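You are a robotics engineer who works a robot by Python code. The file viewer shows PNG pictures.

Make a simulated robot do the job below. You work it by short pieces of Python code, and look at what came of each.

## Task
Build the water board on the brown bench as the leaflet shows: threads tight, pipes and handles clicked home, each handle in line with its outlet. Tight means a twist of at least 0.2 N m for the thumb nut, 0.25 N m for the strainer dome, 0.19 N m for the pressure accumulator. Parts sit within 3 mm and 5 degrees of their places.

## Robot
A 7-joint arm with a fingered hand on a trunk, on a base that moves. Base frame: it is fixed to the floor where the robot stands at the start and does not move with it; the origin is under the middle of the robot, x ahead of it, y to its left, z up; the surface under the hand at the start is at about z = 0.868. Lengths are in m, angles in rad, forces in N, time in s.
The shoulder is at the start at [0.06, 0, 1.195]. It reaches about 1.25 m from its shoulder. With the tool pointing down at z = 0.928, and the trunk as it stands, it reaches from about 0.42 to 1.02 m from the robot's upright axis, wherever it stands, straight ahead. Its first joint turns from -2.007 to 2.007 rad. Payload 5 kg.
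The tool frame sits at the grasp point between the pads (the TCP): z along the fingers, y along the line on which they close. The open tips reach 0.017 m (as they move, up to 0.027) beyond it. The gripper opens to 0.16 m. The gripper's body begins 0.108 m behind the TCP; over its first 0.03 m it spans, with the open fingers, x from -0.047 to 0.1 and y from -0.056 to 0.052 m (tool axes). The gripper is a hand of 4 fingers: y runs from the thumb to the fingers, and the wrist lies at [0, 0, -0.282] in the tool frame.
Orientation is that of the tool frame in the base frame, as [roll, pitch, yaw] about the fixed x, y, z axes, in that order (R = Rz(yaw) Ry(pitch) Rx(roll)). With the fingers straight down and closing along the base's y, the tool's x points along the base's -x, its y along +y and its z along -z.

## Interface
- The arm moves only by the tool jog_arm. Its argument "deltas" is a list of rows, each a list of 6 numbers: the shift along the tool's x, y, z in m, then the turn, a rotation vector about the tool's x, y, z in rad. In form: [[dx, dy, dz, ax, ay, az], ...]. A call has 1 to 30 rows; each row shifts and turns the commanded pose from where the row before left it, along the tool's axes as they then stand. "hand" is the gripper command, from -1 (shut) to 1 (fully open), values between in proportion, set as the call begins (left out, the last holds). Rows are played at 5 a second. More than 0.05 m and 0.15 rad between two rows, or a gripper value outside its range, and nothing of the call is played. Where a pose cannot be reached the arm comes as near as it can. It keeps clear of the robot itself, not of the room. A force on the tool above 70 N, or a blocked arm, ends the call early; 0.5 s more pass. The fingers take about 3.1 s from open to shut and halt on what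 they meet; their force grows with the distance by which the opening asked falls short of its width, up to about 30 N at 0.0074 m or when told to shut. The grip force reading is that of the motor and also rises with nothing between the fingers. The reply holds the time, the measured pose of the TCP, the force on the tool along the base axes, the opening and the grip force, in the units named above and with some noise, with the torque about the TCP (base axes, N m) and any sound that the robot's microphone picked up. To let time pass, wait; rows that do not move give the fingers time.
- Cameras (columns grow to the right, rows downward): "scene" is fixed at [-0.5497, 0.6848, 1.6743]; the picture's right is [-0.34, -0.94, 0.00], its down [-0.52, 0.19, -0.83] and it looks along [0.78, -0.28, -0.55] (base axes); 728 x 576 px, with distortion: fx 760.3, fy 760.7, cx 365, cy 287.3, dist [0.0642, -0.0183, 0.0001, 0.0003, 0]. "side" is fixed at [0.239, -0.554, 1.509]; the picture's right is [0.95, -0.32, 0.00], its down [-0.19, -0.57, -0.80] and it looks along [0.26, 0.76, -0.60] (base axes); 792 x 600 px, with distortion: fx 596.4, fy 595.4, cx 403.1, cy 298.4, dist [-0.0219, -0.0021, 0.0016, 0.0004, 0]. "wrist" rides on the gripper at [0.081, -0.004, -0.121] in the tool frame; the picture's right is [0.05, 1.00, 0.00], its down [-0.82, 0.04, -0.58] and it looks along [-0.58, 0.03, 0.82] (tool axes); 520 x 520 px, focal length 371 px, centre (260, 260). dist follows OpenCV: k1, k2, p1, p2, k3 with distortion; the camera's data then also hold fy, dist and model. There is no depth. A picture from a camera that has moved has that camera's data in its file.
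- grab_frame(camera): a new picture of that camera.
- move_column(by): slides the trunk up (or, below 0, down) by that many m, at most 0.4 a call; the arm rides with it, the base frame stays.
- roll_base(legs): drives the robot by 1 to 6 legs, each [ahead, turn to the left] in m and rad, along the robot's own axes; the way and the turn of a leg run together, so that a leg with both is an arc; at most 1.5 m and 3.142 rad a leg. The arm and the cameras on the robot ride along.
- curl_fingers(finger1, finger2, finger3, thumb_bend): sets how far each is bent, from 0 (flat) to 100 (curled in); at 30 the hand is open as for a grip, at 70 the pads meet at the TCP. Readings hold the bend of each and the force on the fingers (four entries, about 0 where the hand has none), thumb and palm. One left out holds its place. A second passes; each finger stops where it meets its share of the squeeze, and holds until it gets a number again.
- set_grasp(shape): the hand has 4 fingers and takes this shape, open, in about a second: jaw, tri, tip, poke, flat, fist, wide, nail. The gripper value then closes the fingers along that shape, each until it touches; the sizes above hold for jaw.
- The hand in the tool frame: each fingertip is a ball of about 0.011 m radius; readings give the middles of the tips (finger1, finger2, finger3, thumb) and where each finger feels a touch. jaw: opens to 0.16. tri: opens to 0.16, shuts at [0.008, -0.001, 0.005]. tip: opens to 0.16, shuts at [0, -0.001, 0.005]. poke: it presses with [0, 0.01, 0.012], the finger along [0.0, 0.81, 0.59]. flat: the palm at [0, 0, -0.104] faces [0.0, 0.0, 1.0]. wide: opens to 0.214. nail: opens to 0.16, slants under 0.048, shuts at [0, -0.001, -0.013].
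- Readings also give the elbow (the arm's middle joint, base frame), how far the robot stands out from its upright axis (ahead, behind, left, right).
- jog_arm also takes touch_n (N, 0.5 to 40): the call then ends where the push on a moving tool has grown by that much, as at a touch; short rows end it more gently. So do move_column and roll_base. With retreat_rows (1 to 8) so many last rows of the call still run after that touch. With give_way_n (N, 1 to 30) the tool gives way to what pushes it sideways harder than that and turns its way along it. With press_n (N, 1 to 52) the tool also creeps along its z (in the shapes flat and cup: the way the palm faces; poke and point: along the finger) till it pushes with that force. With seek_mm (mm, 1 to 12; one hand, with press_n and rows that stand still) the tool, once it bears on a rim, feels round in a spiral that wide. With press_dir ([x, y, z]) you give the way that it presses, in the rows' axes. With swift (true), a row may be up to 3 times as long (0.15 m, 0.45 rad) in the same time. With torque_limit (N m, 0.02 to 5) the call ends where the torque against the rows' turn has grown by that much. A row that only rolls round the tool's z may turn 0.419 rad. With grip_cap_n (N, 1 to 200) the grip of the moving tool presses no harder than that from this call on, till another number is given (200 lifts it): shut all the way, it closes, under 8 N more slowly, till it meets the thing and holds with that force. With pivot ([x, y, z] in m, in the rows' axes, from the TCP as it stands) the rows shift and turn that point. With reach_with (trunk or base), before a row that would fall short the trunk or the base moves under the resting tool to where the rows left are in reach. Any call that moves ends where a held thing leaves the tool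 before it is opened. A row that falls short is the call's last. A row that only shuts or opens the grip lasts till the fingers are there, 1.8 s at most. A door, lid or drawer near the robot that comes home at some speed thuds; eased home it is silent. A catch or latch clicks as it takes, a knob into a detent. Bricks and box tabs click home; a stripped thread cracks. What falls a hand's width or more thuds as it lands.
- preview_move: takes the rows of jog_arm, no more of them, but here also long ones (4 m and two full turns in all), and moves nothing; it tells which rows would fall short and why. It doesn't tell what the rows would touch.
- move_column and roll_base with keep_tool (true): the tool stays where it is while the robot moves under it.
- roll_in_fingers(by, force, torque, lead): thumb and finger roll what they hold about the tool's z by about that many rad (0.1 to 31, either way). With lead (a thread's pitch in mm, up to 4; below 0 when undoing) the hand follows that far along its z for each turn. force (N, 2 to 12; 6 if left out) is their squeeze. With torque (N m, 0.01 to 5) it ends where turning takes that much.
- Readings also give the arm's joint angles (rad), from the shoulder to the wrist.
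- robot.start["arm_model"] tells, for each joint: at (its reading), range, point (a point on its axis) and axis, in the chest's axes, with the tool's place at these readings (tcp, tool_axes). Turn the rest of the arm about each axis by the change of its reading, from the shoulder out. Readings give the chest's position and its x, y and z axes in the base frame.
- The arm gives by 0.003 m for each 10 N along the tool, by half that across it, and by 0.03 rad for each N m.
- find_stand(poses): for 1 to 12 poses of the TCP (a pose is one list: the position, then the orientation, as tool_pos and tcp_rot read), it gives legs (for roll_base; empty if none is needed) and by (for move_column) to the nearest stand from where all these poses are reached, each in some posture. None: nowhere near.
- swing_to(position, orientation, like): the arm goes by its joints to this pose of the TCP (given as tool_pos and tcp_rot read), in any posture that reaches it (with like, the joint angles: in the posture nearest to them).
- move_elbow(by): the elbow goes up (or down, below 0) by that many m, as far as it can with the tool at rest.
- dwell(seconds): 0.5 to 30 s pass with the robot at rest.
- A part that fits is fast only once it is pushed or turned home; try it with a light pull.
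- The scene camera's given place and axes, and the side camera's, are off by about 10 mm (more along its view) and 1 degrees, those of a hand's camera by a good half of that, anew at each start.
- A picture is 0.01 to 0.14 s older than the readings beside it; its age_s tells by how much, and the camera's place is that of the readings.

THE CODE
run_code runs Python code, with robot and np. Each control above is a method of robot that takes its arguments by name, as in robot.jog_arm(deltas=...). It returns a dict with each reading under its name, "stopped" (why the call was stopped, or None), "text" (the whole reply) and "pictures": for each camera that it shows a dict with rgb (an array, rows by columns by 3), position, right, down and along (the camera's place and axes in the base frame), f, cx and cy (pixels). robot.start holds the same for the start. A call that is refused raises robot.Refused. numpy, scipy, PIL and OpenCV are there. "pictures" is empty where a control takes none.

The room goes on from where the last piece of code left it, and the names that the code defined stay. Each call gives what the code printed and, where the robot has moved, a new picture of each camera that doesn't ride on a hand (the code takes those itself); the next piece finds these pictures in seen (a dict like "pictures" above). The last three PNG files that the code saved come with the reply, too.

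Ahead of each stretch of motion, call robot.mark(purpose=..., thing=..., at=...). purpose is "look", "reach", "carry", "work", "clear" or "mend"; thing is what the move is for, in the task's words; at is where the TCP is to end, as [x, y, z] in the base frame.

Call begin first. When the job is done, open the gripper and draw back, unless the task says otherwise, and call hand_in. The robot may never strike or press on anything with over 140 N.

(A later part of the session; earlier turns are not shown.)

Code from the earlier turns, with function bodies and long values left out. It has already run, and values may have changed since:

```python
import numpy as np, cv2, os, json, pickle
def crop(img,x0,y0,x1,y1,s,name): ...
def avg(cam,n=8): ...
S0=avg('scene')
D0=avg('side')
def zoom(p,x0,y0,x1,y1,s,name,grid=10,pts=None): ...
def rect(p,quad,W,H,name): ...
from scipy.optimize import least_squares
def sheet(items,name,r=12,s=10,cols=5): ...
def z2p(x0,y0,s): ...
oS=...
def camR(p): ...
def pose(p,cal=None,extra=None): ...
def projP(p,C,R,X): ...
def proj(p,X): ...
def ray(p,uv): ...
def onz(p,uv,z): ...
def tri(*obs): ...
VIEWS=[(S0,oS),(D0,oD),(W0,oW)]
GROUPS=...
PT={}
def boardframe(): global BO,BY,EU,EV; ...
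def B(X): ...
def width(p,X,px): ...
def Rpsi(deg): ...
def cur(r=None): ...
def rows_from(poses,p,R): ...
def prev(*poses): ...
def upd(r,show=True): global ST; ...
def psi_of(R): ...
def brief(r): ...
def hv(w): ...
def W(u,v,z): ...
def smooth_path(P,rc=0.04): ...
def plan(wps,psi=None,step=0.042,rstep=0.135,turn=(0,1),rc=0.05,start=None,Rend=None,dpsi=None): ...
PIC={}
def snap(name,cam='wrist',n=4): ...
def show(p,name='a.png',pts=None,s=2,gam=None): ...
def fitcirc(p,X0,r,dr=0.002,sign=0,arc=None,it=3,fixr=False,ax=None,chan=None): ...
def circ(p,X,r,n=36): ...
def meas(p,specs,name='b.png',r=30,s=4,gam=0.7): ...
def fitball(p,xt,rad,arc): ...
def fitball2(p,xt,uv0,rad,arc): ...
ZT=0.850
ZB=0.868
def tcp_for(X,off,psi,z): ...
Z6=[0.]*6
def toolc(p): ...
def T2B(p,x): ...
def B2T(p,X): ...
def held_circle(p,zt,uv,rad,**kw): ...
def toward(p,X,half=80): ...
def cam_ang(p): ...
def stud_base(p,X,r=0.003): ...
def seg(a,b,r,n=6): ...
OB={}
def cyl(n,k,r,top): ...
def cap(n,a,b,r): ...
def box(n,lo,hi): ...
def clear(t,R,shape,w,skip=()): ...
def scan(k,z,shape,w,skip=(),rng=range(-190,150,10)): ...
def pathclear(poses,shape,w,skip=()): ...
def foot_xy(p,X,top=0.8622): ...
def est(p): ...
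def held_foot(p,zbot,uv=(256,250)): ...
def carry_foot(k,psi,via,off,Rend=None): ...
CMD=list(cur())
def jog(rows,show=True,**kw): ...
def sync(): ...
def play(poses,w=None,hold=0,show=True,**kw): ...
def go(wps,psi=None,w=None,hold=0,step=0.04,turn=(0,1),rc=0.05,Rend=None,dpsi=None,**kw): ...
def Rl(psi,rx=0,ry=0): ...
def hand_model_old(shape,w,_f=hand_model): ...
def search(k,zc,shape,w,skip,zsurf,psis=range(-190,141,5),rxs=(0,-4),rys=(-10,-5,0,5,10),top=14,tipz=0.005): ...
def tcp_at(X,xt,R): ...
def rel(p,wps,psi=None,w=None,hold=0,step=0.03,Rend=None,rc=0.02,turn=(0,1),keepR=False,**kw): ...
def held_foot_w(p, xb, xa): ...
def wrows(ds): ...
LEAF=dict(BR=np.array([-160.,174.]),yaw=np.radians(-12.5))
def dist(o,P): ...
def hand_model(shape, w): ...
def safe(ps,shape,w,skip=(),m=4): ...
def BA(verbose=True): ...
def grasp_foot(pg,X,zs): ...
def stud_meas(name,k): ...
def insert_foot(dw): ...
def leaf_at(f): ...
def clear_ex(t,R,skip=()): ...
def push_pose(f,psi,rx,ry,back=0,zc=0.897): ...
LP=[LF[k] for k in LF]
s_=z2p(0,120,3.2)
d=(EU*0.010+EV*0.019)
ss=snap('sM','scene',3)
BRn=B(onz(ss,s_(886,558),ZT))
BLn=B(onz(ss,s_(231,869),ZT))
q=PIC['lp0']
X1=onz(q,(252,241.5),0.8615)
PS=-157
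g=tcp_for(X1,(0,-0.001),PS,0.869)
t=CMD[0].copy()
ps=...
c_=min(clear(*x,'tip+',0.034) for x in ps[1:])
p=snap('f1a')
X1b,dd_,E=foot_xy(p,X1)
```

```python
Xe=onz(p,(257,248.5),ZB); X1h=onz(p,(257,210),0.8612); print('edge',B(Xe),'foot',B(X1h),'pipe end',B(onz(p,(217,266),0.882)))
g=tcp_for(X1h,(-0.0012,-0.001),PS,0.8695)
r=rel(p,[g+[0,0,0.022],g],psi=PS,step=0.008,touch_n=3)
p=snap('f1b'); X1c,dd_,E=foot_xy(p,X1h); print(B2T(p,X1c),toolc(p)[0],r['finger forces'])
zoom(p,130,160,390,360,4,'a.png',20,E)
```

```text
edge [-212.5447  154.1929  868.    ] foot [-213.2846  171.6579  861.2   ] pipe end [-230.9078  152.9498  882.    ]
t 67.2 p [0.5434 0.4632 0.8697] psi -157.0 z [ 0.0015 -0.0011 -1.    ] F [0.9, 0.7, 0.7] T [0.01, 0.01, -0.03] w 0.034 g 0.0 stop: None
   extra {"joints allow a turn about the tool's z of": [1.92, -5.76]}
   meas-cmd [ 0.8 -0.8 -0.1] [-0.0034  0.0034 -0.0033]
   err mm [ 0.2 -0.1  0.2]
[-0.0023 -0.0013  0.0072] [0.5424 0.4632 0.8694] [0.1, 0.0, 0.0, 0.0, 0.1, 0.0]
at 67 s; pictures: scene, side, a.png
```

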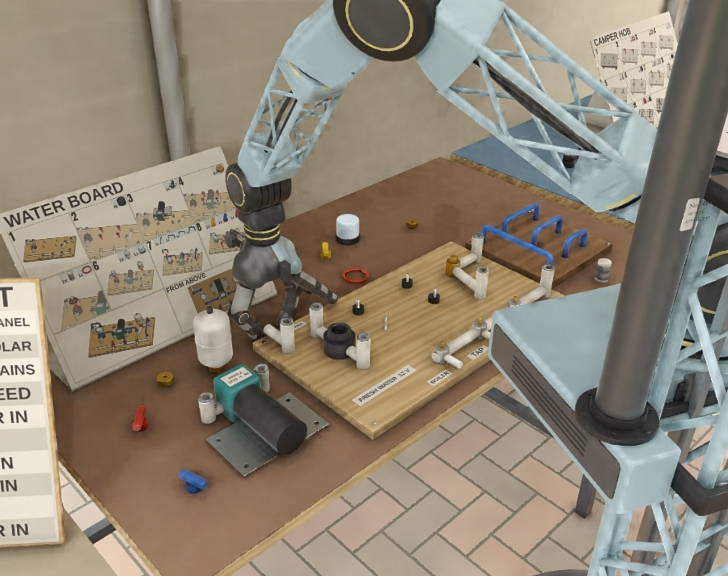

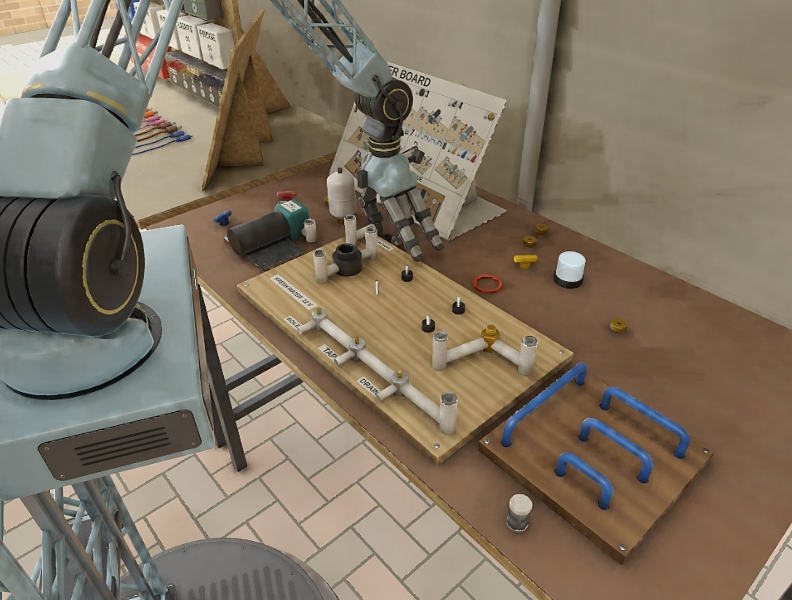

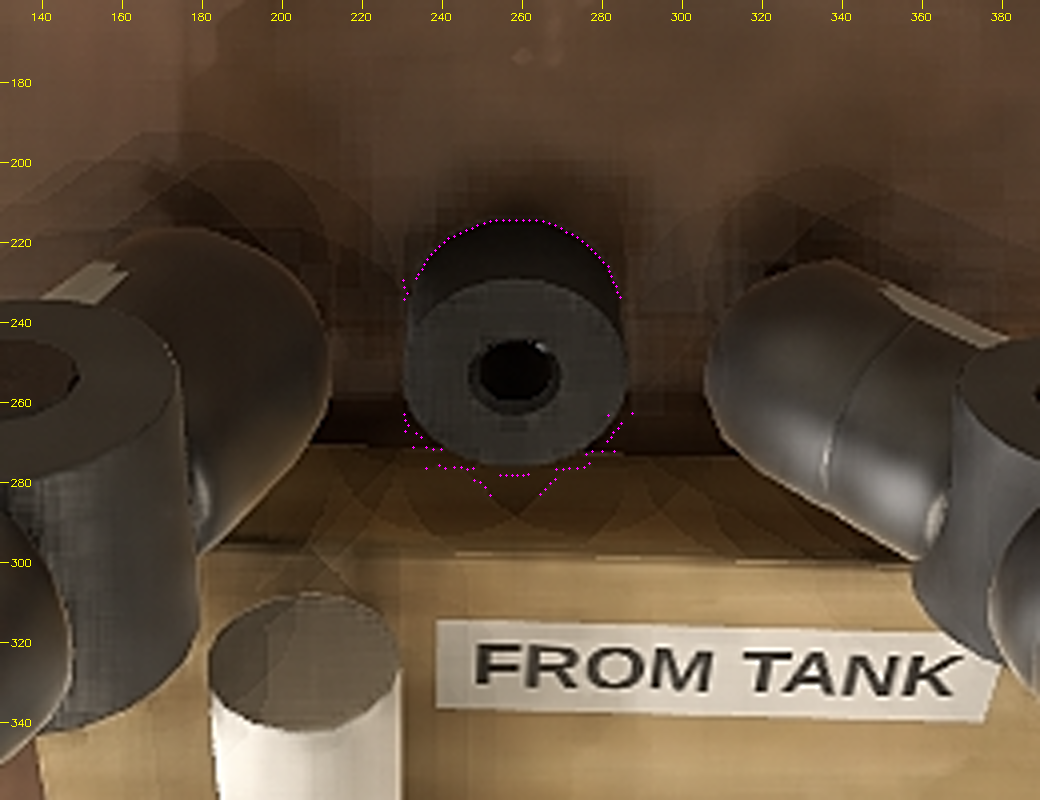

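```python
r=jog([[0,0,0.0006,0,0,0]]+[Z6]*5,hand=-1,grip_cap_n=6); print(r['finger forces'])
pg=snap('f1c')
X2,_,_,E2=fitcirc(pg,np.r_[X1c[:2],ZT],0.011,dr=0.003,arc=toward(pg,X1c,65),chan=(1,0,0),fixr=True,it=4)
xb=B2T(pg,X2); xa=xb-[0,0,0.012]; print(xb)
assert 0.012<r['gripper_width']<0.024
OB.pop('f1')
tgt=tcp_at(np.r_[PT['stNL'][:2],0.896+0.008],xb,Rpsi(PS))
t=CMD[0].copy(); R=CMD[1].copy()
ps=[(t+[0,0,0.008],R),(t+[0,0,0.02],R)]
ps+=plan([np.r_[t[:2],0.972],tgt+[0,0,0.045],tgt],psi=PS,start=ps[-1],step=0.03,rc=0.03)
print([clear(*x,'tip',0.02,('stNL','board')) for x in ps])
safe(ps,'tip',0.02,skip=('stNL','board','tankpipe'))
robot.mark(purpose='carry',thing='rubber foot',at=(tgt-[0,0,0.036]).tolist())
r=play(ps,hold=1)
dw=stud_meas('s4a','stNL')
```

```text
t 69.7 p [0.5432 0.4617 0.8711] psi -156.9 z [ 0.0047 -0.016  -0.9999] F [1.0, -1.1, 4.7] T [-0.48, -0.05, 0.01] w 0.0147 g 5.9 stop: None
   extra {'mean force': [0.45, -1.02, 2.6], 'touch': [None, [0.0003, 0.0084, 0.0078], [-0.0302, 0.1103, 0.0044], [0.0003, -0.0111, 0.0077]], "joints allow a turn about the tool's z of": [1.92, -5.76]}
   meas-cmd [ 0.4 -2.1  1.9] [-0.0176 -0.0004 -0.0035]
[0.0, 6.0, 4.0, 0.1, 5.6, 0.0]
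[-0.0024 -0.0023  0.0215]
[(6.4, 'tankpipe'), (5.3, 'tankpipe'), (10.5, 'tankpipe'), (31.8, 'tankpipe'), (50.0, 'sStrIn'), (49.0, 'sStrIn'), (36.4, 'sStrIn'), (25.3, 'sStrIn'), (24.1, 'sStrIn'), (32.9, 'sStrIn'), (50.4, 'neck'), (57.0, 'neck'), (43.2, 'stNR'), (33.4, 'stNR')]
clearance (24.1, 'sStrIn')
t 73.1 p [0.4642 0.2668 0.9246] psi -157.3 z [-0.0019  0.002  -1.    ] F [0.1, 0.7, -1.1] T [0.02, -0.01, -0.03] w 0.0146 g 6.2 stop: None
   extra {'touch': [None, [-0.0002, 0.009, 0.0079], None, [-0.0002, -0.0118, 0.0078]], "joints allow a turn about the tool's z of": [2.269, -5.76]}
   meas-cmd [-1.2 -1.1 -0.9] [ 0.0026 -0.001   0.0054]
   err mm [-1.2 -1.1 -0.9] rows 14
held tilt mm [-0.1  0.  12. ] moved [-0.3  0.3 -0. ] stud [0.4646 0.2704 0.868 ] [2.2114 1.3269] res 0.07 delta world [ 1.8  2.2 -5.7]
at 73 s; pictures: scene, side, a.png
```

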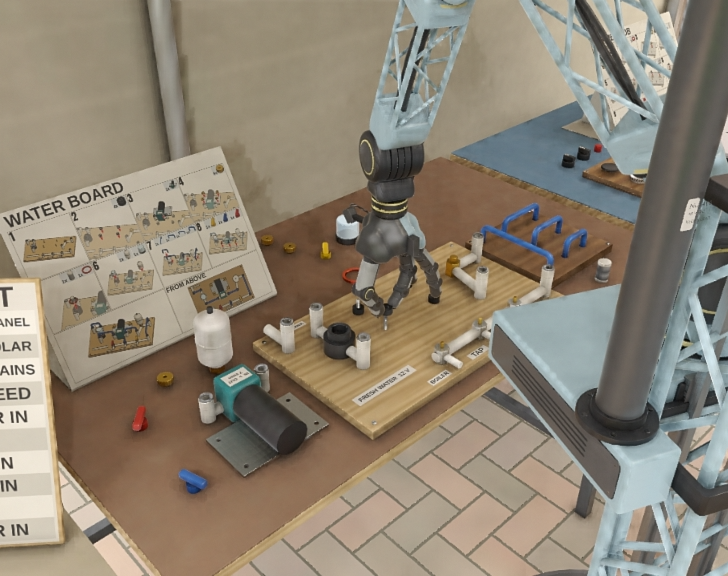

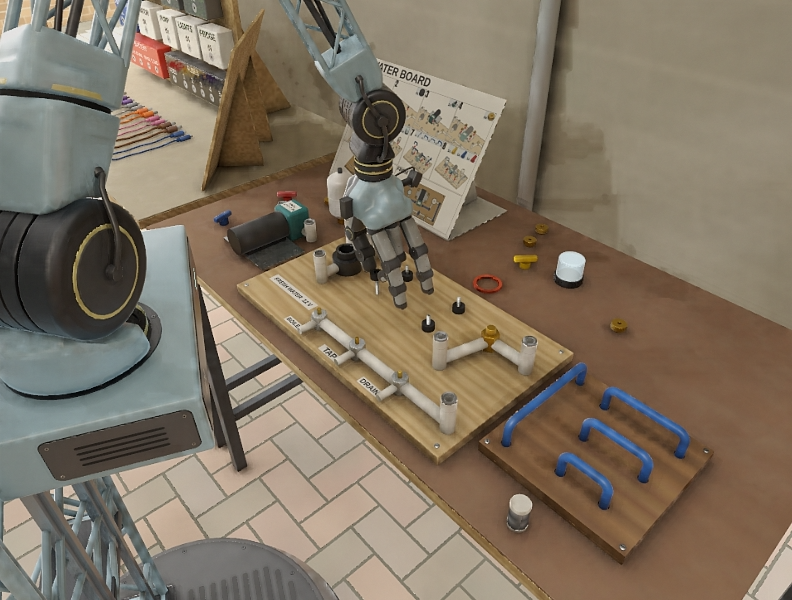

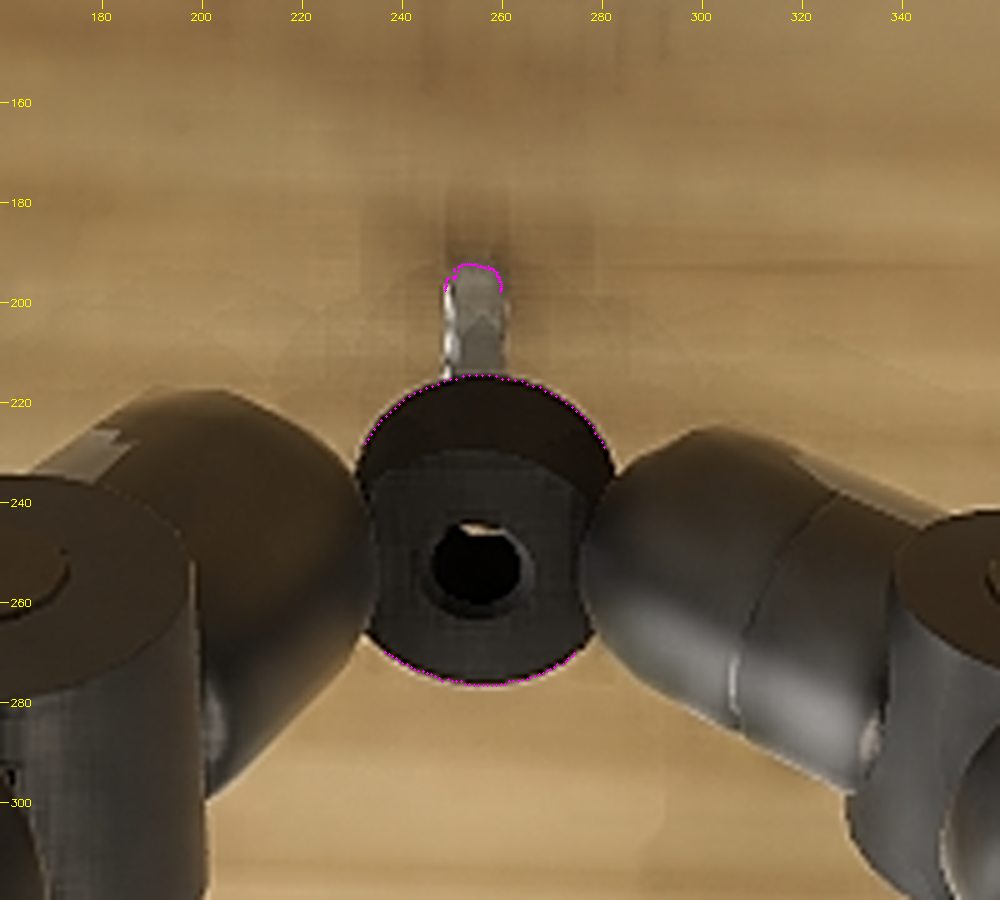

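```python
r=jog(wrows([[dw[0]*0.8,dw[1]*0.8,-0.003]]))
dw=stud_meas('s4b','stNL')
if np.hypot(*dw[:2])<0.0015:
    r=jog(wrows([[dw[0]*0.6,dw[1]*0.6,-0.001]]+[[0,0,(dw[2]+0.001-0.0265)/7]]*7),touch_n=3)
    p=snap('s4c'); zoom(p,160,140,360,320,4,'b.png',20)
```

```text
t 73.7 p [0.4654 0.269  0.9222] psi -157.4 z [-0.0019  0.002  -1.    ] F [0.7, 0.1, 0.2] T [0.02, -0.03, 0.01] w 0.0142 g 6.4 stop: None
   extra {'touch': [None, [0.0002, 0.0103, 0.0083], None, [0.0001, -0.0111, 0.007]], "joints allow a turn about the tool's z of": [2.269, -5.76]}
   meas-cmd [-1.2 -0.4 -0.1] [ 0.0019 -0.0007  0.0051]
held tilt mm [-0.1 -0.  12. ] moved [-0.2  0.6 -0. ] stud [0.4641 0.2692 0.868 ] [1.7584 0.0705] res 0.13 delta world [ 0.1  0.7 -3.2]
t 75.6 p [0.4656 0.2695 0.8905] psi -157.3 z [-0.0019  0.002  -1.    ] F [-0.8, -1.1, 0.9] T [-0.02, 0.02, 0.0] w 0.0143 g 6.7 stop: None
   extra {'touch': [None, [0.0002, 0.0102, 0.0065], None, [-0.0005, -0.0115, 0.007]], "joints allow a turn about the tool's z of": [2.269, -5.934]}
   meas-cmd [-0.7 -0.2 -2. ] [ 0.0015 -0.0006  0.0028]
at 76 s; pictures: scene, side, a.png, b.png
```

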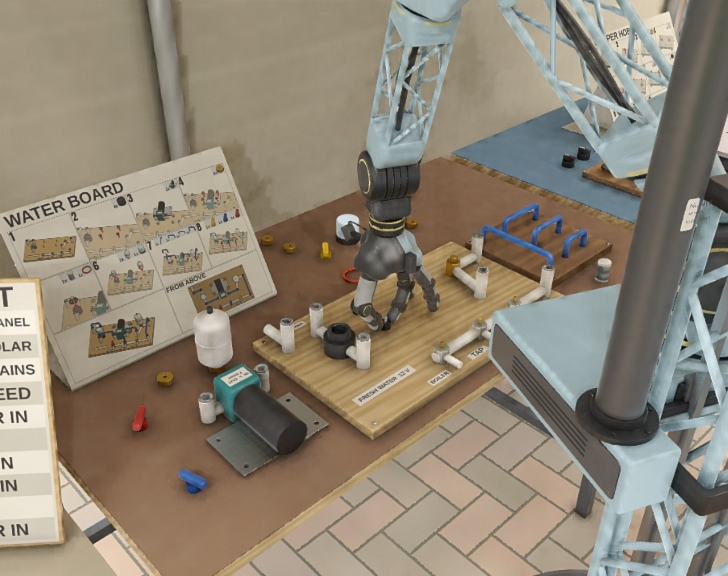

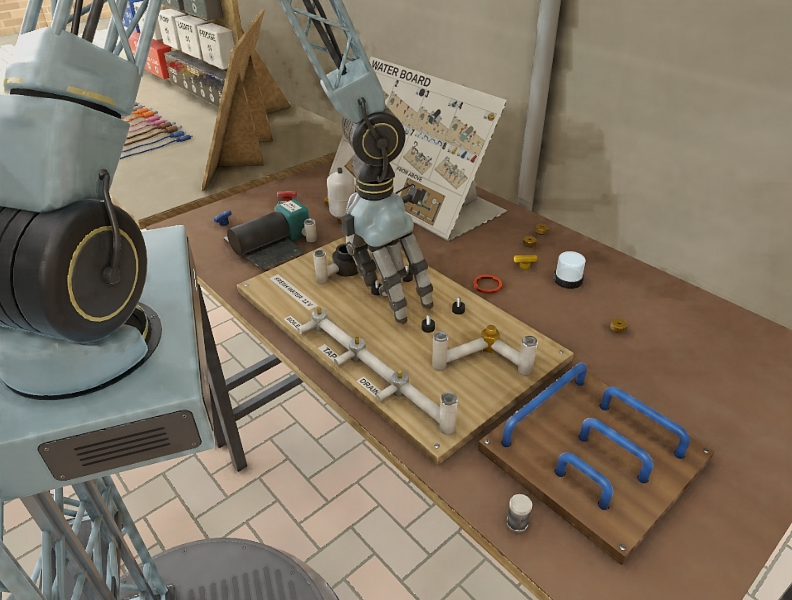

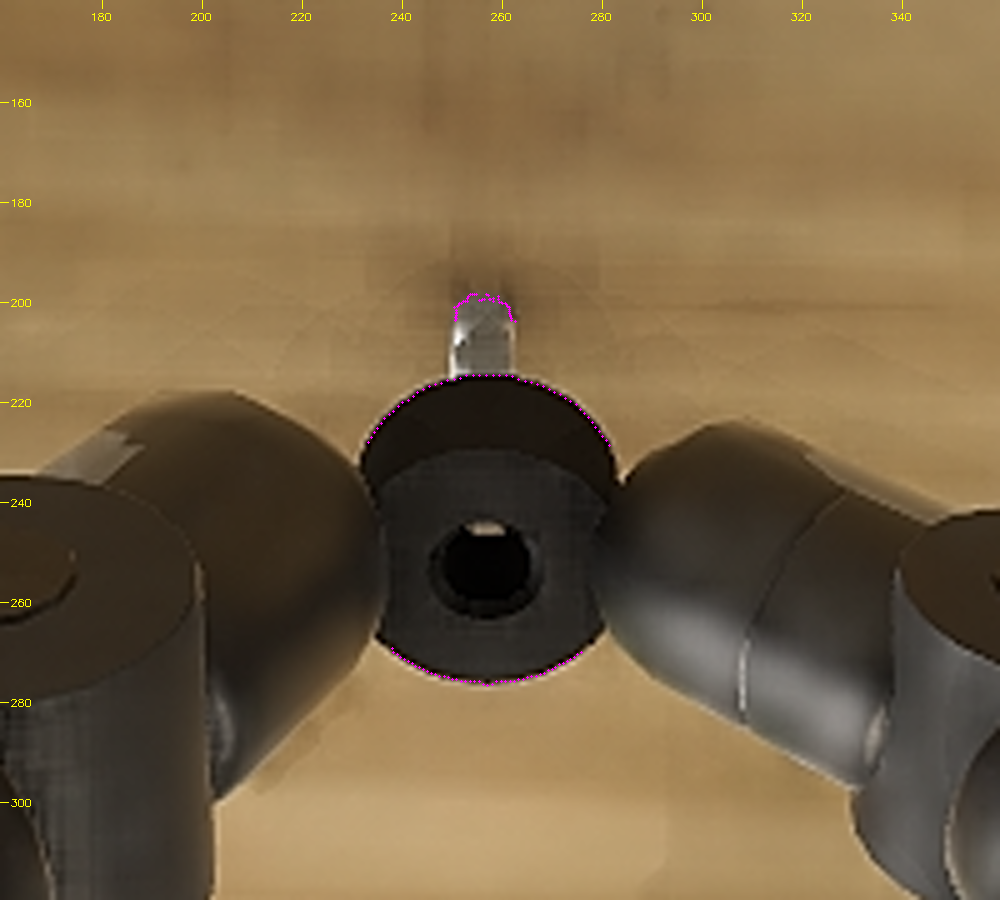

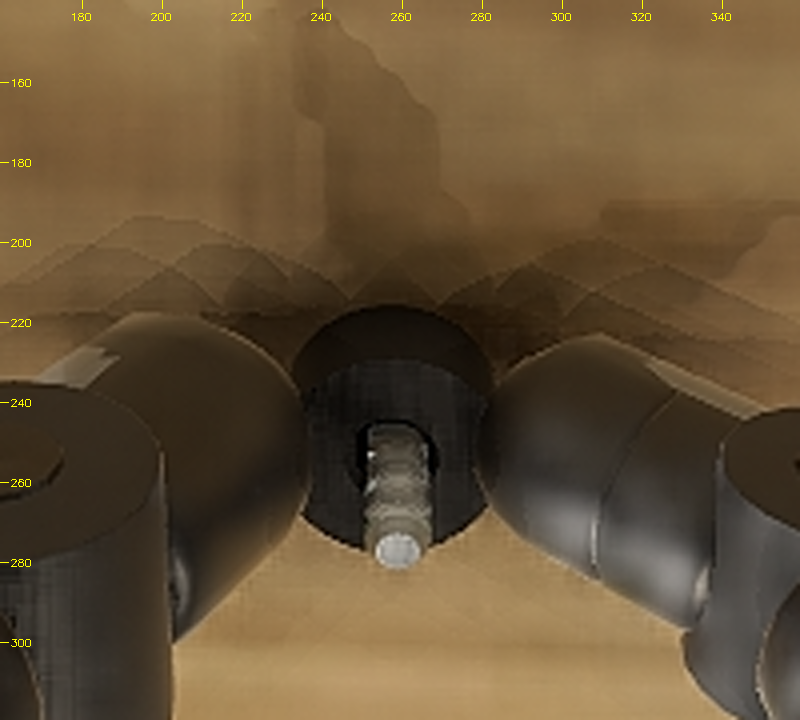

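```python
robot.mark(purpose='clear',thing='rubber foot',at=(CMD[0]+[0,0,0.09]).tolist())
r=jog([Z6],hand=hv(0.036)); cyl('stNL_f','stNL',11,880)
q=PIC['f1a']; q2=PIC['lp0']
sheet([('sTank',q,(209.5,431.5)),('sStrIn',q,(353,435)),('str',q,(326.5,464.5)),('h1',q,(122.5,403.5)),('h2',q,(135,455.5)),('bNL',q,(202.5,511.5)),('sTank',q2,(135.5,466)),('sStrIn',q2,(305,507.5))],'a.png',r=38,s=4,cols=4)
zoom(S0,190,350,340,480,8,'b.png',10)
```

```text
t 77.3 p [0.4659 0.2699 0.8904] psi -157.3 z [-0.0019  0.002  -1.    ] F [-0.7, 0.1, -0.5] T [-0.01, 0.01, -0.01] w 0.0359 g 0.1 stop: None
   extra {'mean force': [-0.08, -0.46, 0.21], "joints allow a turn about the tool's z of": [2.269, -5.934]}
   meas-cmd [-0.2  0.2 -1.6] [ 0.0011 -0.0004  0.0021]
at 77 s; pictures: scene, side, a.png, b.png
```

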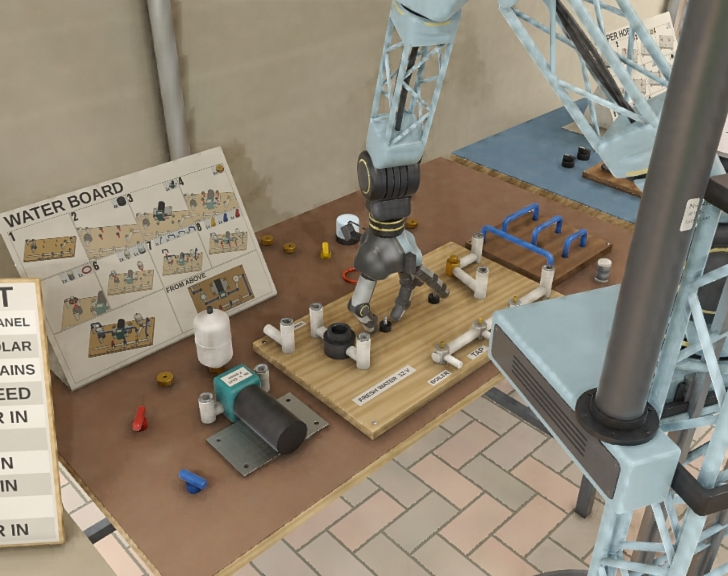

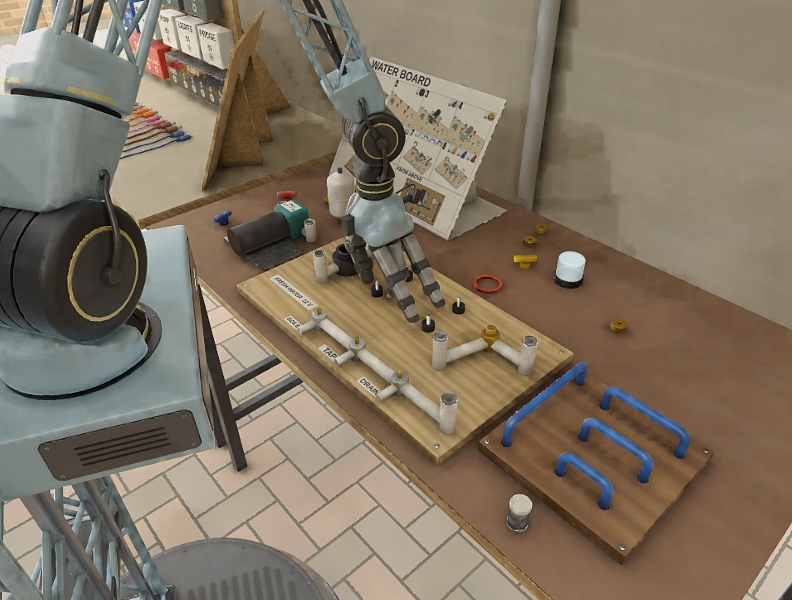

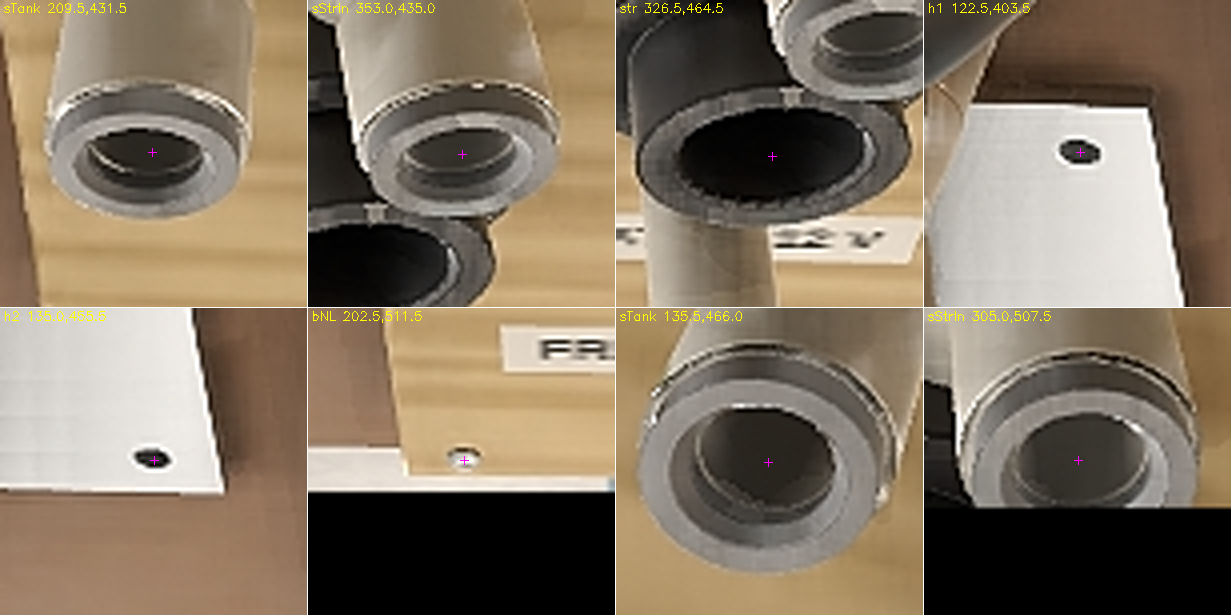

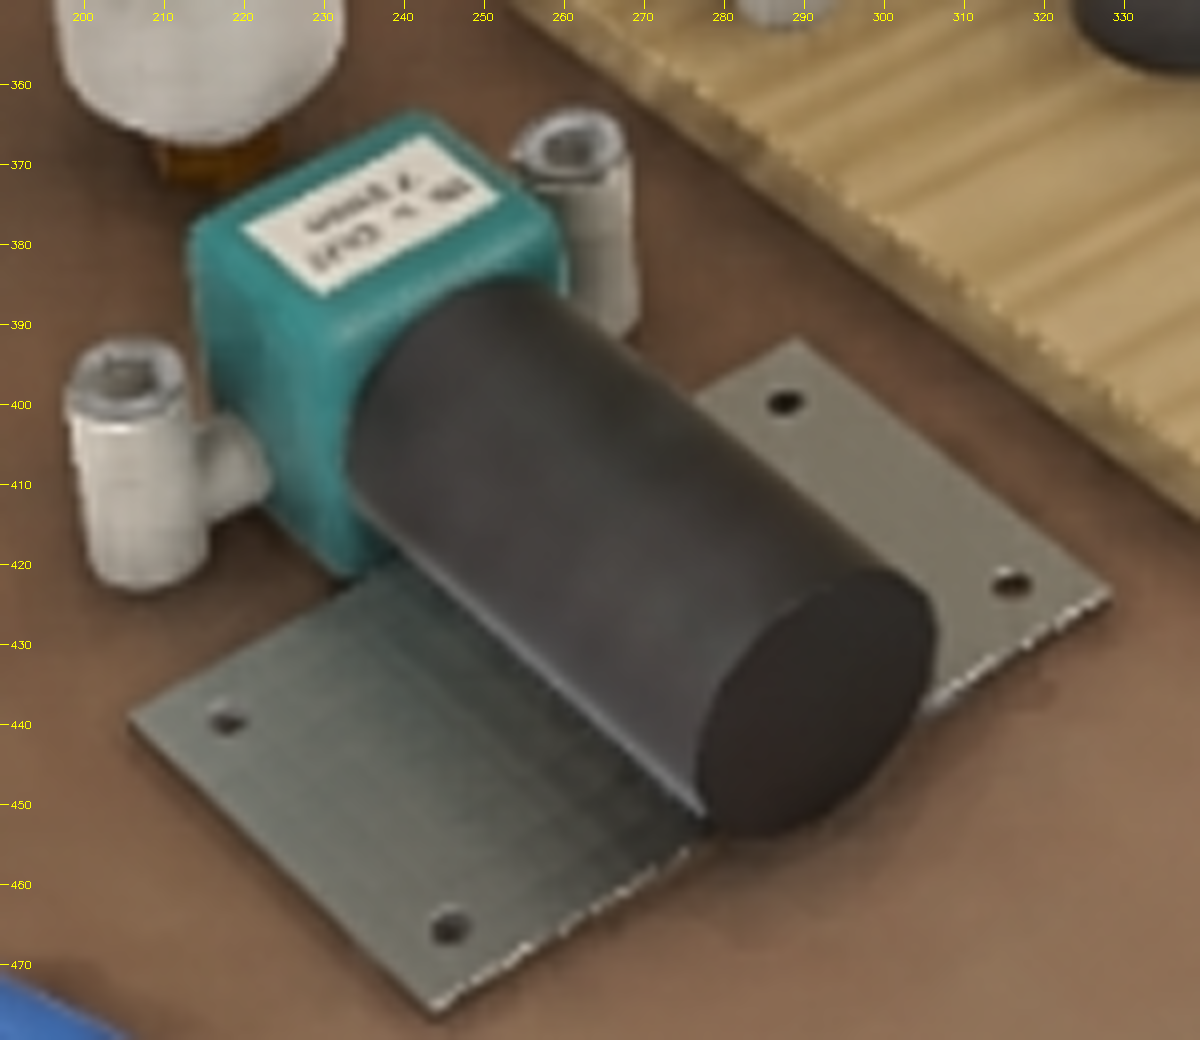

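```python
def bbfit(p,z,l,r_,t,b,rad=None):
    tgt=np.array([np.nan if v is None else v for v in (l,r_,t,b)],float); ok=~np.isnan(tgt)
    u0=np.nanmean(tgt[:2]); v0=np.nanmean(tgt[2:]); X0=onz(p,(u0,v0),z)
    def f(x):
        c=circ(p,[x[0],x[1],z],rad or x[2],180); return (np.array([c[:,0].min(),c[:,0].max(),c[:,1].min(),c[:,1].max()])-tgt)[ok]
    s=least_squares(f,[X0[0],X0[1],rad or 0.01],x_scale=0.001); X=np.r_[s.x[:2],z]
    return X,rad or s.x[2],np.round(s.fun,2),tuple(proj(p,X))
def tile(u,v,ox,oy,r=38,s=4):
    u0=int(round(u))-r; v0=int(round(v))-r
    return (lambda X:None if X is None else u0+(X-ox)/s-0.5),(lambda Y:None if Y is None else v0+(Y-oy)/s-0.5)
def bbt(p,z,uv,o,l,r_,t,b,rad=None,**k):
    fx,fy=tile(*uv,*o,**k); res=bbfit(p,z,fx(l),fx(r_),fy(t),fy(b),rad); print(res); return res[3]
o1=dict(sTank=bbt(q,0.9288,(209.5,431.5),(0,0),50,243,113,217),sStrIn=bbt(q,0.9288,(353,435),(308,0),369,560,113,215),str=bbt(q,0.9125,(326.5,464.5),(616,0),636,909,87,226),h1=(122.5,403.4),h2=(134.7,455.0),bNL=(202.5,510.9))
o2=dict(sTank=bbt(q2,0.9288,(135.5,466),(616,308),641,880,379,573),sStrIn=bbt(q2,0.9288,(305,507.5),(924,308),972,1198,391,None))
s_=z2p(190,350,8)
oS.update(h1=s_(785,403),h2=s_(1011,584),h3=s_(228,722),h4=s_(450,929)); oS['pA']=s_(573,147); oS['pB']=s_(128,379)
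GROUPS.append(['h1','h2','h3','h4'])
VIEWS.append((q,o1)); VIEWS.append((q2,o2))
old={k:v.copy() for k,v in PT.items()}
BA(); boardframe()
for k in ['stFL','stNL','stFR','stNR','sTank','sStrIn','str','sStrOut','sAccIn','sAccOut','sMan','h1','h2','h3','h4','pA','pB']: print(k,PT[k],np.round((PT[k]-old[k])*1000,1),np.round(B(PT[k]),1))
c=z2p(200,150,4)
print('motor end',B(tri((S0,s_(816,703)),(D0,c(136,366)))),'label',B(tri((S0,s_(372,215)),(D0,c(360,223)))))
Xm=tri((S0,s_(816,703)),(D0,c(136,366)))
th=np.linspace(0,2*np.pi,40)
zoom(S0,190,350,340,480,8,'b.png',10,proj(S0,Xm+0.03*(np.cos(th)[:,None]*EU+np.sin(th)[:,None]*np.array([0,0,1.]))))
```

```text
(array([0.4628, 0.45  , 0.9288]), np.float64(0.010621010522577115), array([ 0.12, -0.13, -0.22,  0.24]), (np.float64(208.20938983758288), np.float64(435.242714496851)))
(array([0.4883, 0.3898, 0.9288]), np.float64(0.010654381825704863), array([ 0.11, -0.11, -0.2 ,  0.21]), (np.float64(353.51791228270463), np.float64(437.9756447084176)))
(array([0.4351, 0.3678, 0.9125]), np.float64(0.019605818010826646), array([-0.05,  0.04,  0.08, -0.09]), (np.float64(326.474004630424), np.float64(465.5219709392816)))
(array([0.4601, 0.4499, 0.9288]), np.float64(0.0106995060003776), array([-0.05,  0.05,  0.06, -0.07]), (np.float64(133.7290743141996), np.float64(470.0039919931046)))
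(array([0.4859, 0.3882, 0.9288]), np.float64(0.01076155487525057), array([0., 0., 0.]), (np.float64(306.7766135419277), np.float64(512.9652433313993)))
scene 0 rms 0.22 [0. 0. 0. 0. 0. 0.] []
side 1 rms 0.15 [0. 0. 0. 0. 0. 0.] []
wrist 2 rms 0.20 [ 0.4 -0.  -0.5  1.1  0.1  0.2] []
wrist 3 rms 0.12 [ 0.7 -0.3 -0.2 -0.2  0.3  0.2] []
wrist 4 rms 0.06 [ 0.4  0.7 -0.  -1.   0.4 -0.4] []
wrist 5 rms 0.15 [ 0.4 -0.2 -0.1 -0.4  0.8 -0.1] []
wrist 6 rms 0.16 [-0.3 -0.   0.2  0.5 -0.4  1.1] []
wrist 7 rms 0.04 [-0.8  0.1  0.  -0.1 -0.7  0. ] []
wrist 8 rms 0.15 [-1.  -0.7 -0.1  0.5 -0.9  0.2] []
wrist 9 rms 0.20 [-0.5  0.3  0.1 -0.8 -0.  -0.4] []
wrist 10 rms 0.16 [-0.1  0.3 -0.3 -0.1  0.4  0.2] []
wrist 11 rms 0.19 [ 0.6 -0.3  1.4  0.8  0.1 -0.7] []
{'scene': array([-0.0042,  0.0026, -0.0181,  0.0082,  0.0145, -0.0001]), 'side': array([-0.0023,  0.0008, -0.0096, -0.0092, -0.0054,  0.0028]), 'wrist': array([-0.0001, -0.0034,  0.0078,  0.0053,  0.0032,  0.0065])}
stFL [0.529  0.2979 0.8956] [ 0.   0.2 -0.1] [-65.9  94.3 895.6]
stNL [0.4624 0.2693 0.8956] [ 0.   0.2 -0.1] [-66.   21.9 895.6]
stFR [0.5813 0.1765 0.8956] [ 0.   0.1 -0.1] [ 66.3  94.4 895.6]
stNR [0.515  0.1483 0.8957] [-0.   0.1 -0.1] [ 65.9  22.3 895.7]
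sTank [0.4622 0.4498 0.9288] [0.1 0.6 0.1] [-231.8   93.1  928.8]
sStrIn [0.4879 0.3893 0.9289] [-0.3 -0.2  0.1] [-166.1   92.8  928.9]
str [0.4332 0.3663 0.9118] [ 0.3  0.6 -0.6] [-166.6   33.4  911.8]
sStrOut [0.3782 0.343  0.9288] [-0.   0.3  0.1] [-167.   -26.3  928.8]
sAccIn [0.4994 0.0596 0.9288] [-0.1  0.1  0.1] [141.2 -27.1 928.8]
sAccOut [0.6201 0.0066 0.9288] [-0.1  0.   0.1] [237.7  62.8 928.8]
sMan [ 0.4645 -0.0604  0.9288] [-0.1  0.   0.1] [ 237.7 -106.6  928.8]
h1 [0.3517 0.482  0.8543] [-0.1  3.   1.3] [-305.1    4.4  854.3]
h2 [0.2852 0.4546 0.8544] [-0.7  3.6  1.4] [-306.2  -67.6  854.4]
h3 [0.3005 0.6045 0.8544] [0.3 3.  1.4] [-437.9    5.9  854.4]
h4 [0.2345 0.5769 0.8544] [-0.1  3.6  1.4] [-438.6  -65.7  854.4]
pA [0.3919 0.5128 0.898 ] [-0.   1.2 -0.8] [-317.5   53.4  898. ]
pB [0.3527 0.6095 0.898 ] [ 0.   0.2 -0.8] [-421.8   55.7  898. ]
motor end [-373.4261  -92.3758  886.0743] label [-371.6632   43.7262  917.1435]
at 77 s; pictures: b.png
```

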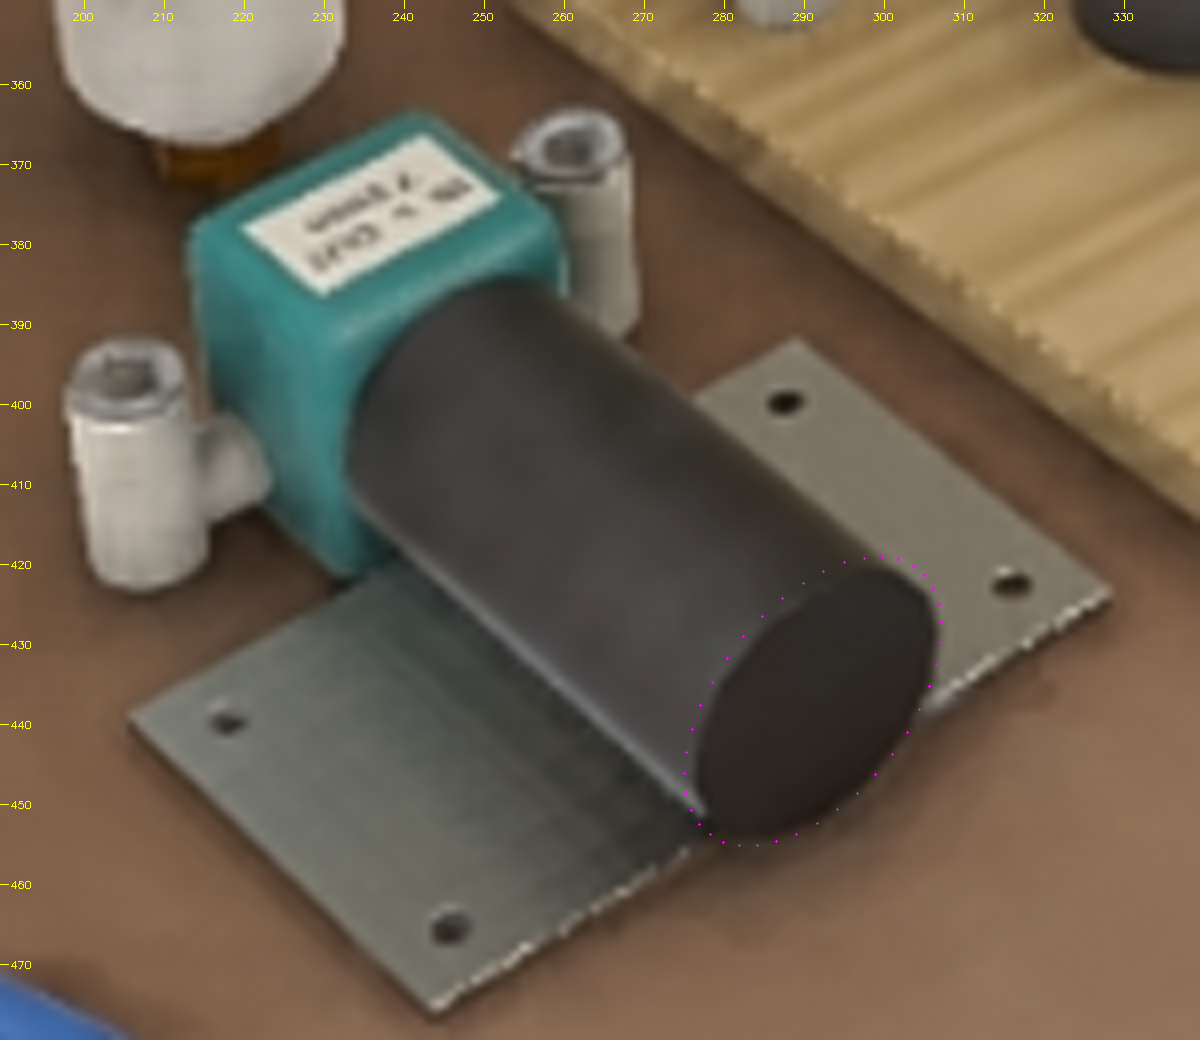

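```python
HC=np.mean([PT[k] for k in ('h1','h2','h3','h4')],0)
dv=(PT['h1']+PT['h3']-PT['h2']-PT['h4']); du=(PT['h1']+PT['h2']-PT['h3']-PT['h4'])
yawp=np.degrees(np.arctan2(du[1],du[0]))+90; print(yawp,np.degrees(np.arctan2(dv[1],dv[0])),np.degrees(BY))
PSP=yawp-180
ev=np.array([np.cos(np.radians(yawp)),np.sin(np.radians(yawp)),0])
gp=tcp_for(HC+ev*0.013,(0,-0.001),PSP,0.886)
cap('motor',(-372.5,-64,886),(-371.5,0,886),29)
t=CMD[0].copy()
ps=plan([t+[0,0,0.095],gp+[0,0,0.105],gp+[0,0,0.085]],psi=PSP,start=tuple(CMD),rc=0.045)
safe(ps,'tip+',0.036,skip=('stNL','stNL_f','board'))
print(clear(*ps[-1],'jaw',0.16),clear(gp,Rpsi(PSP),'jaw',0.085,('motor',)))
robot.mark(purpose='reach',thing='pump',at=gp.tolist())
r=play(ps)
r=upd(robot.set_grasp(shape='jaw'))
p=snap('pu0'); show(p,gam=0.8)
```

```text
22.57596140242029 22.560777937029574 23.303628284993838
clearance (16.7, 'stNR')
(68.0, 'head') (16.2, 'head')
t 80.1 p [0.3049 0.5338 0.9697] psi -157.3 z [-0.0015  0.0011 -1.    ] F [0.0, -0.1, 0.4] T [0.01, 0.01, 0.03] w 0.0361 g 0.0 stop: None
   extra {"joints allow a turn about the tool's z of": [1.222, -6.283]}
   meas-cmd [-0.5  0.2 -1.3] [ 0.0016 -0.001  -0.002 ]
   err mm [-0.5  0.2 -1.3] rows 11
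t 81.0 p [0.3051 0.5338 0.9697] psi -157.3 z [-0.0019  0.002  -1.    ] F [-0.6, 0.1, -0.2] T [-0.01, 0.0, -0.01] w 0.1598 g 0.1 stop: None
at 81 s; pictures: scene, side, a.png
```

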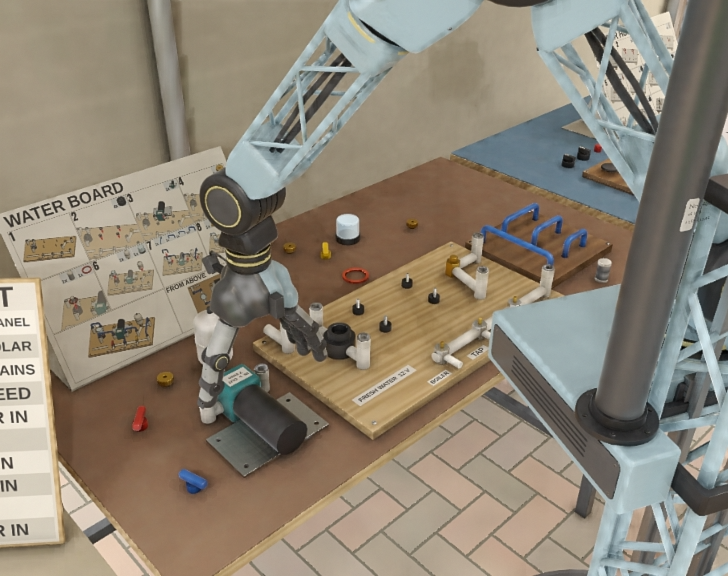

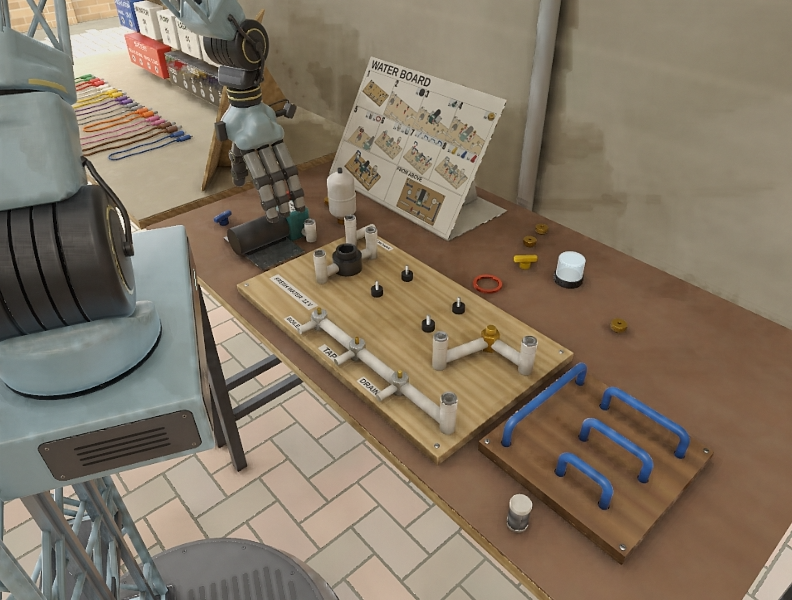

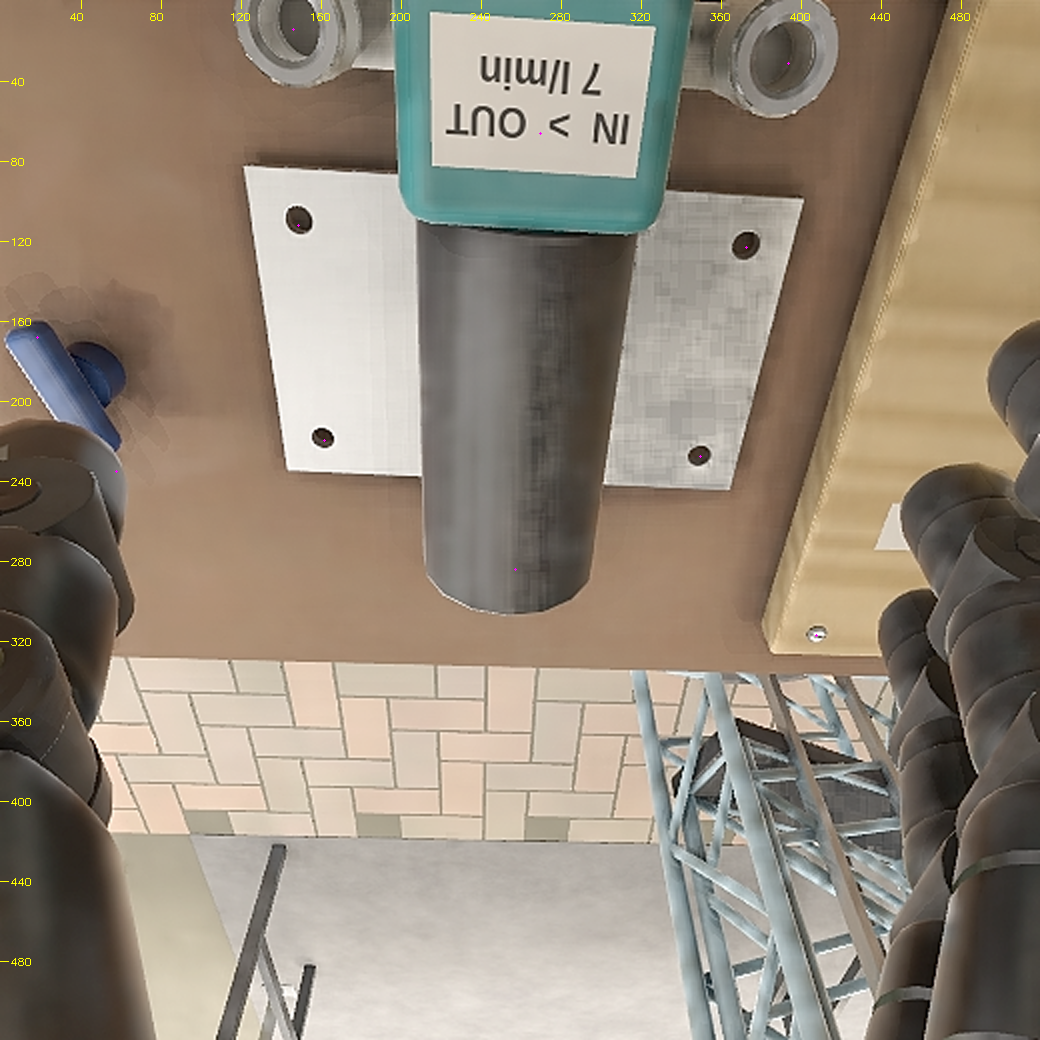

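```python
o={}; its=[]
for k,uv in dict(h3=(149,109.5),h1=(372.5,122.5),h4=(161,218.5),h2=(349,227.5)).items():
    X,rr,res,E=fitcirc(p,onz(p,uv,0.8543),0.004,dr=0.0015,sign=1); o[k]=tuple(proj(p,X)); print(k,X,rr,res); its.append((k,p,o[k],E))
for k,uv,arc in [('pA',(392,28),None),('pB',(146,12),None)]:
    X0=onz(p,uv,0.898); X,rr,res,E=fitcirc(p,X0,0.0107,dr=0.0015,arc=np.array(toward(p,X0,70))+180 if k=='pB' else None); print(k,X,rr,res); its.append((k,p,proj(p,X),E))
o['bNL']=(408,316.5)
sheet(its+[('bNL',p,o['bNL'])],'a.png',r=34,s=4,cols=4)
o['pA']=bbfit(p,0.898,365.2,418.6,None,58.2,0.0107)[3]; print(bbfit(p,0.898,365.2,418.6,None,58.2))
VIEWS.append((p,o)); BA(False); print(p['extra'])
for k in ['h1','h2','h3','h4','pA','pB']: print(k,PT[k],np.round(B(PT[k]),1))
for uv in [(122,82.5),(401,99),(143,235),(364.5,244.5)]: print(np.round(B(onz(p,uv,0.8543)),1))
HC=np.mean([PT[k] for k in ('h1','h2','h3','h4')],0); du=(PT['h1']+PT['h2']-PT['h3']-PT['h4']); yawp=np.degrees(np.arctan2(du[1],du[0]))+90; PSP=yawp-180; print(yawp)
```

```text
h3 [0.302  0.6048 0.8543] 0.003735393308499133 7.725171951407264e-05
h1 [0.3522 0.4821 0.8543] 0.0038898737795797283 8.670545955222382e-05
h4 [0.235  0.5775 0.8543] 0.0036120826293254966 8.190767805190432e-05
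h2 [0.2851 0.4548 0.8543] 0.0037865056742317077 0.00010017764201012726
pA [0.3923 0.5142 0.898 ] 0.011381666006142961 0.00010413417528812134
pB [0.3528 0.6105 0.898 ] 0.010782959381598014 0.00014365680271794315
(array([0.3923, 0.514 , 0.898 ]), np.float64(0.01109634691820342), array([-0.,  0., -0.]), (np.float64(391.6886791522679), np.float64(28.59855529628919)))
[ 0.0002  0.0002  0.0001  0.0001 -0.0004 -0.0002]
h1 [0.352  0.482  0.8543] [-305.     4.6  854.3]
h2 [0.2851 0.4547 0.8543] [-306.4  -67.6  854.3]
h3 [0.3017 0.6047 0.8542] [-437.6    6.9  854.2]
h4 [0.2348 0.5773 0.8543] [-438.8  -65.3  854.3]
pA [0.3918 0.5134 0.898 ] [-318.    53.6  898. ]
pB [0.353  0.6097 0.898 ] [-421.8   56.1  898. ]
[-450.7   21.1  854.3]
[-291.2   18.1  854.3]
[-453.4  -79.1  854.3]
[-292.6  -81.7  854.3]
22.295309245793334
at 81 s; pictures: a.png
```

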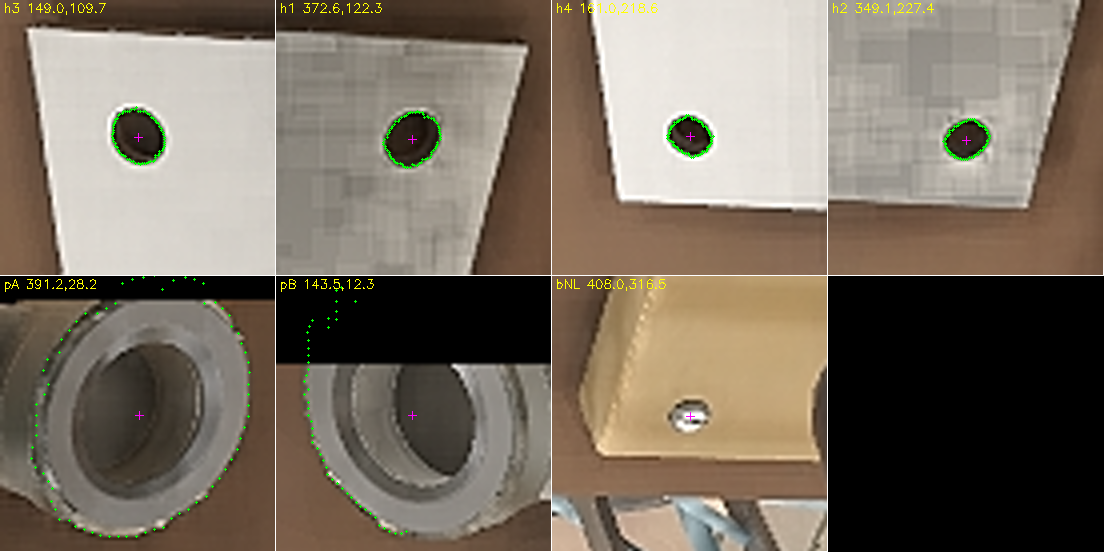

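```python
ev=np.array([np.cos(np.radians(yawp)),np.sin(np.radians(yawp)),0])
gp=tcp_for(HC+ev*0.012,(0,-0.001),PSP,0.888)
r=rel(p,[gp+[0,0,0.04],gp],psi=PSP,w=0.075,step=0.012,hold=1,grip_cap_n=200)
print(r['fingertips'],r['finger forces'])
p=snap('pu1'); show(p,gam=0.8)
```

```text
t 83.3 p [0.3039 0.5326 0.888 ] psi -157.4 z [-0.0019  0.002  -1.    ] F [-0.8, -0.4, -0.1] T [0.03, 0.0, 0.02] w 0.0753 g 0.1 stop: None
   extra {"joints allow a turn about the tool's z of": [1.396, -6.283]}
   meas-cmd [-1.  -0.1 -0.3] [ 0.004  -0.0014 -0.0066]
   err mm [-1.  -0.7  0. ]
[[0.0301, 0.0478, 0.0058], [0.0006, 0.0487, 0.0065], [-0.0298, 0.0481, 0.0061], [-0.0001, -0.0504, 0.0034]] [0.1, 0.0, 0.0, 0.0, 0.0, 0.1]
at 83 s; pictures: scene, side, a.png
```

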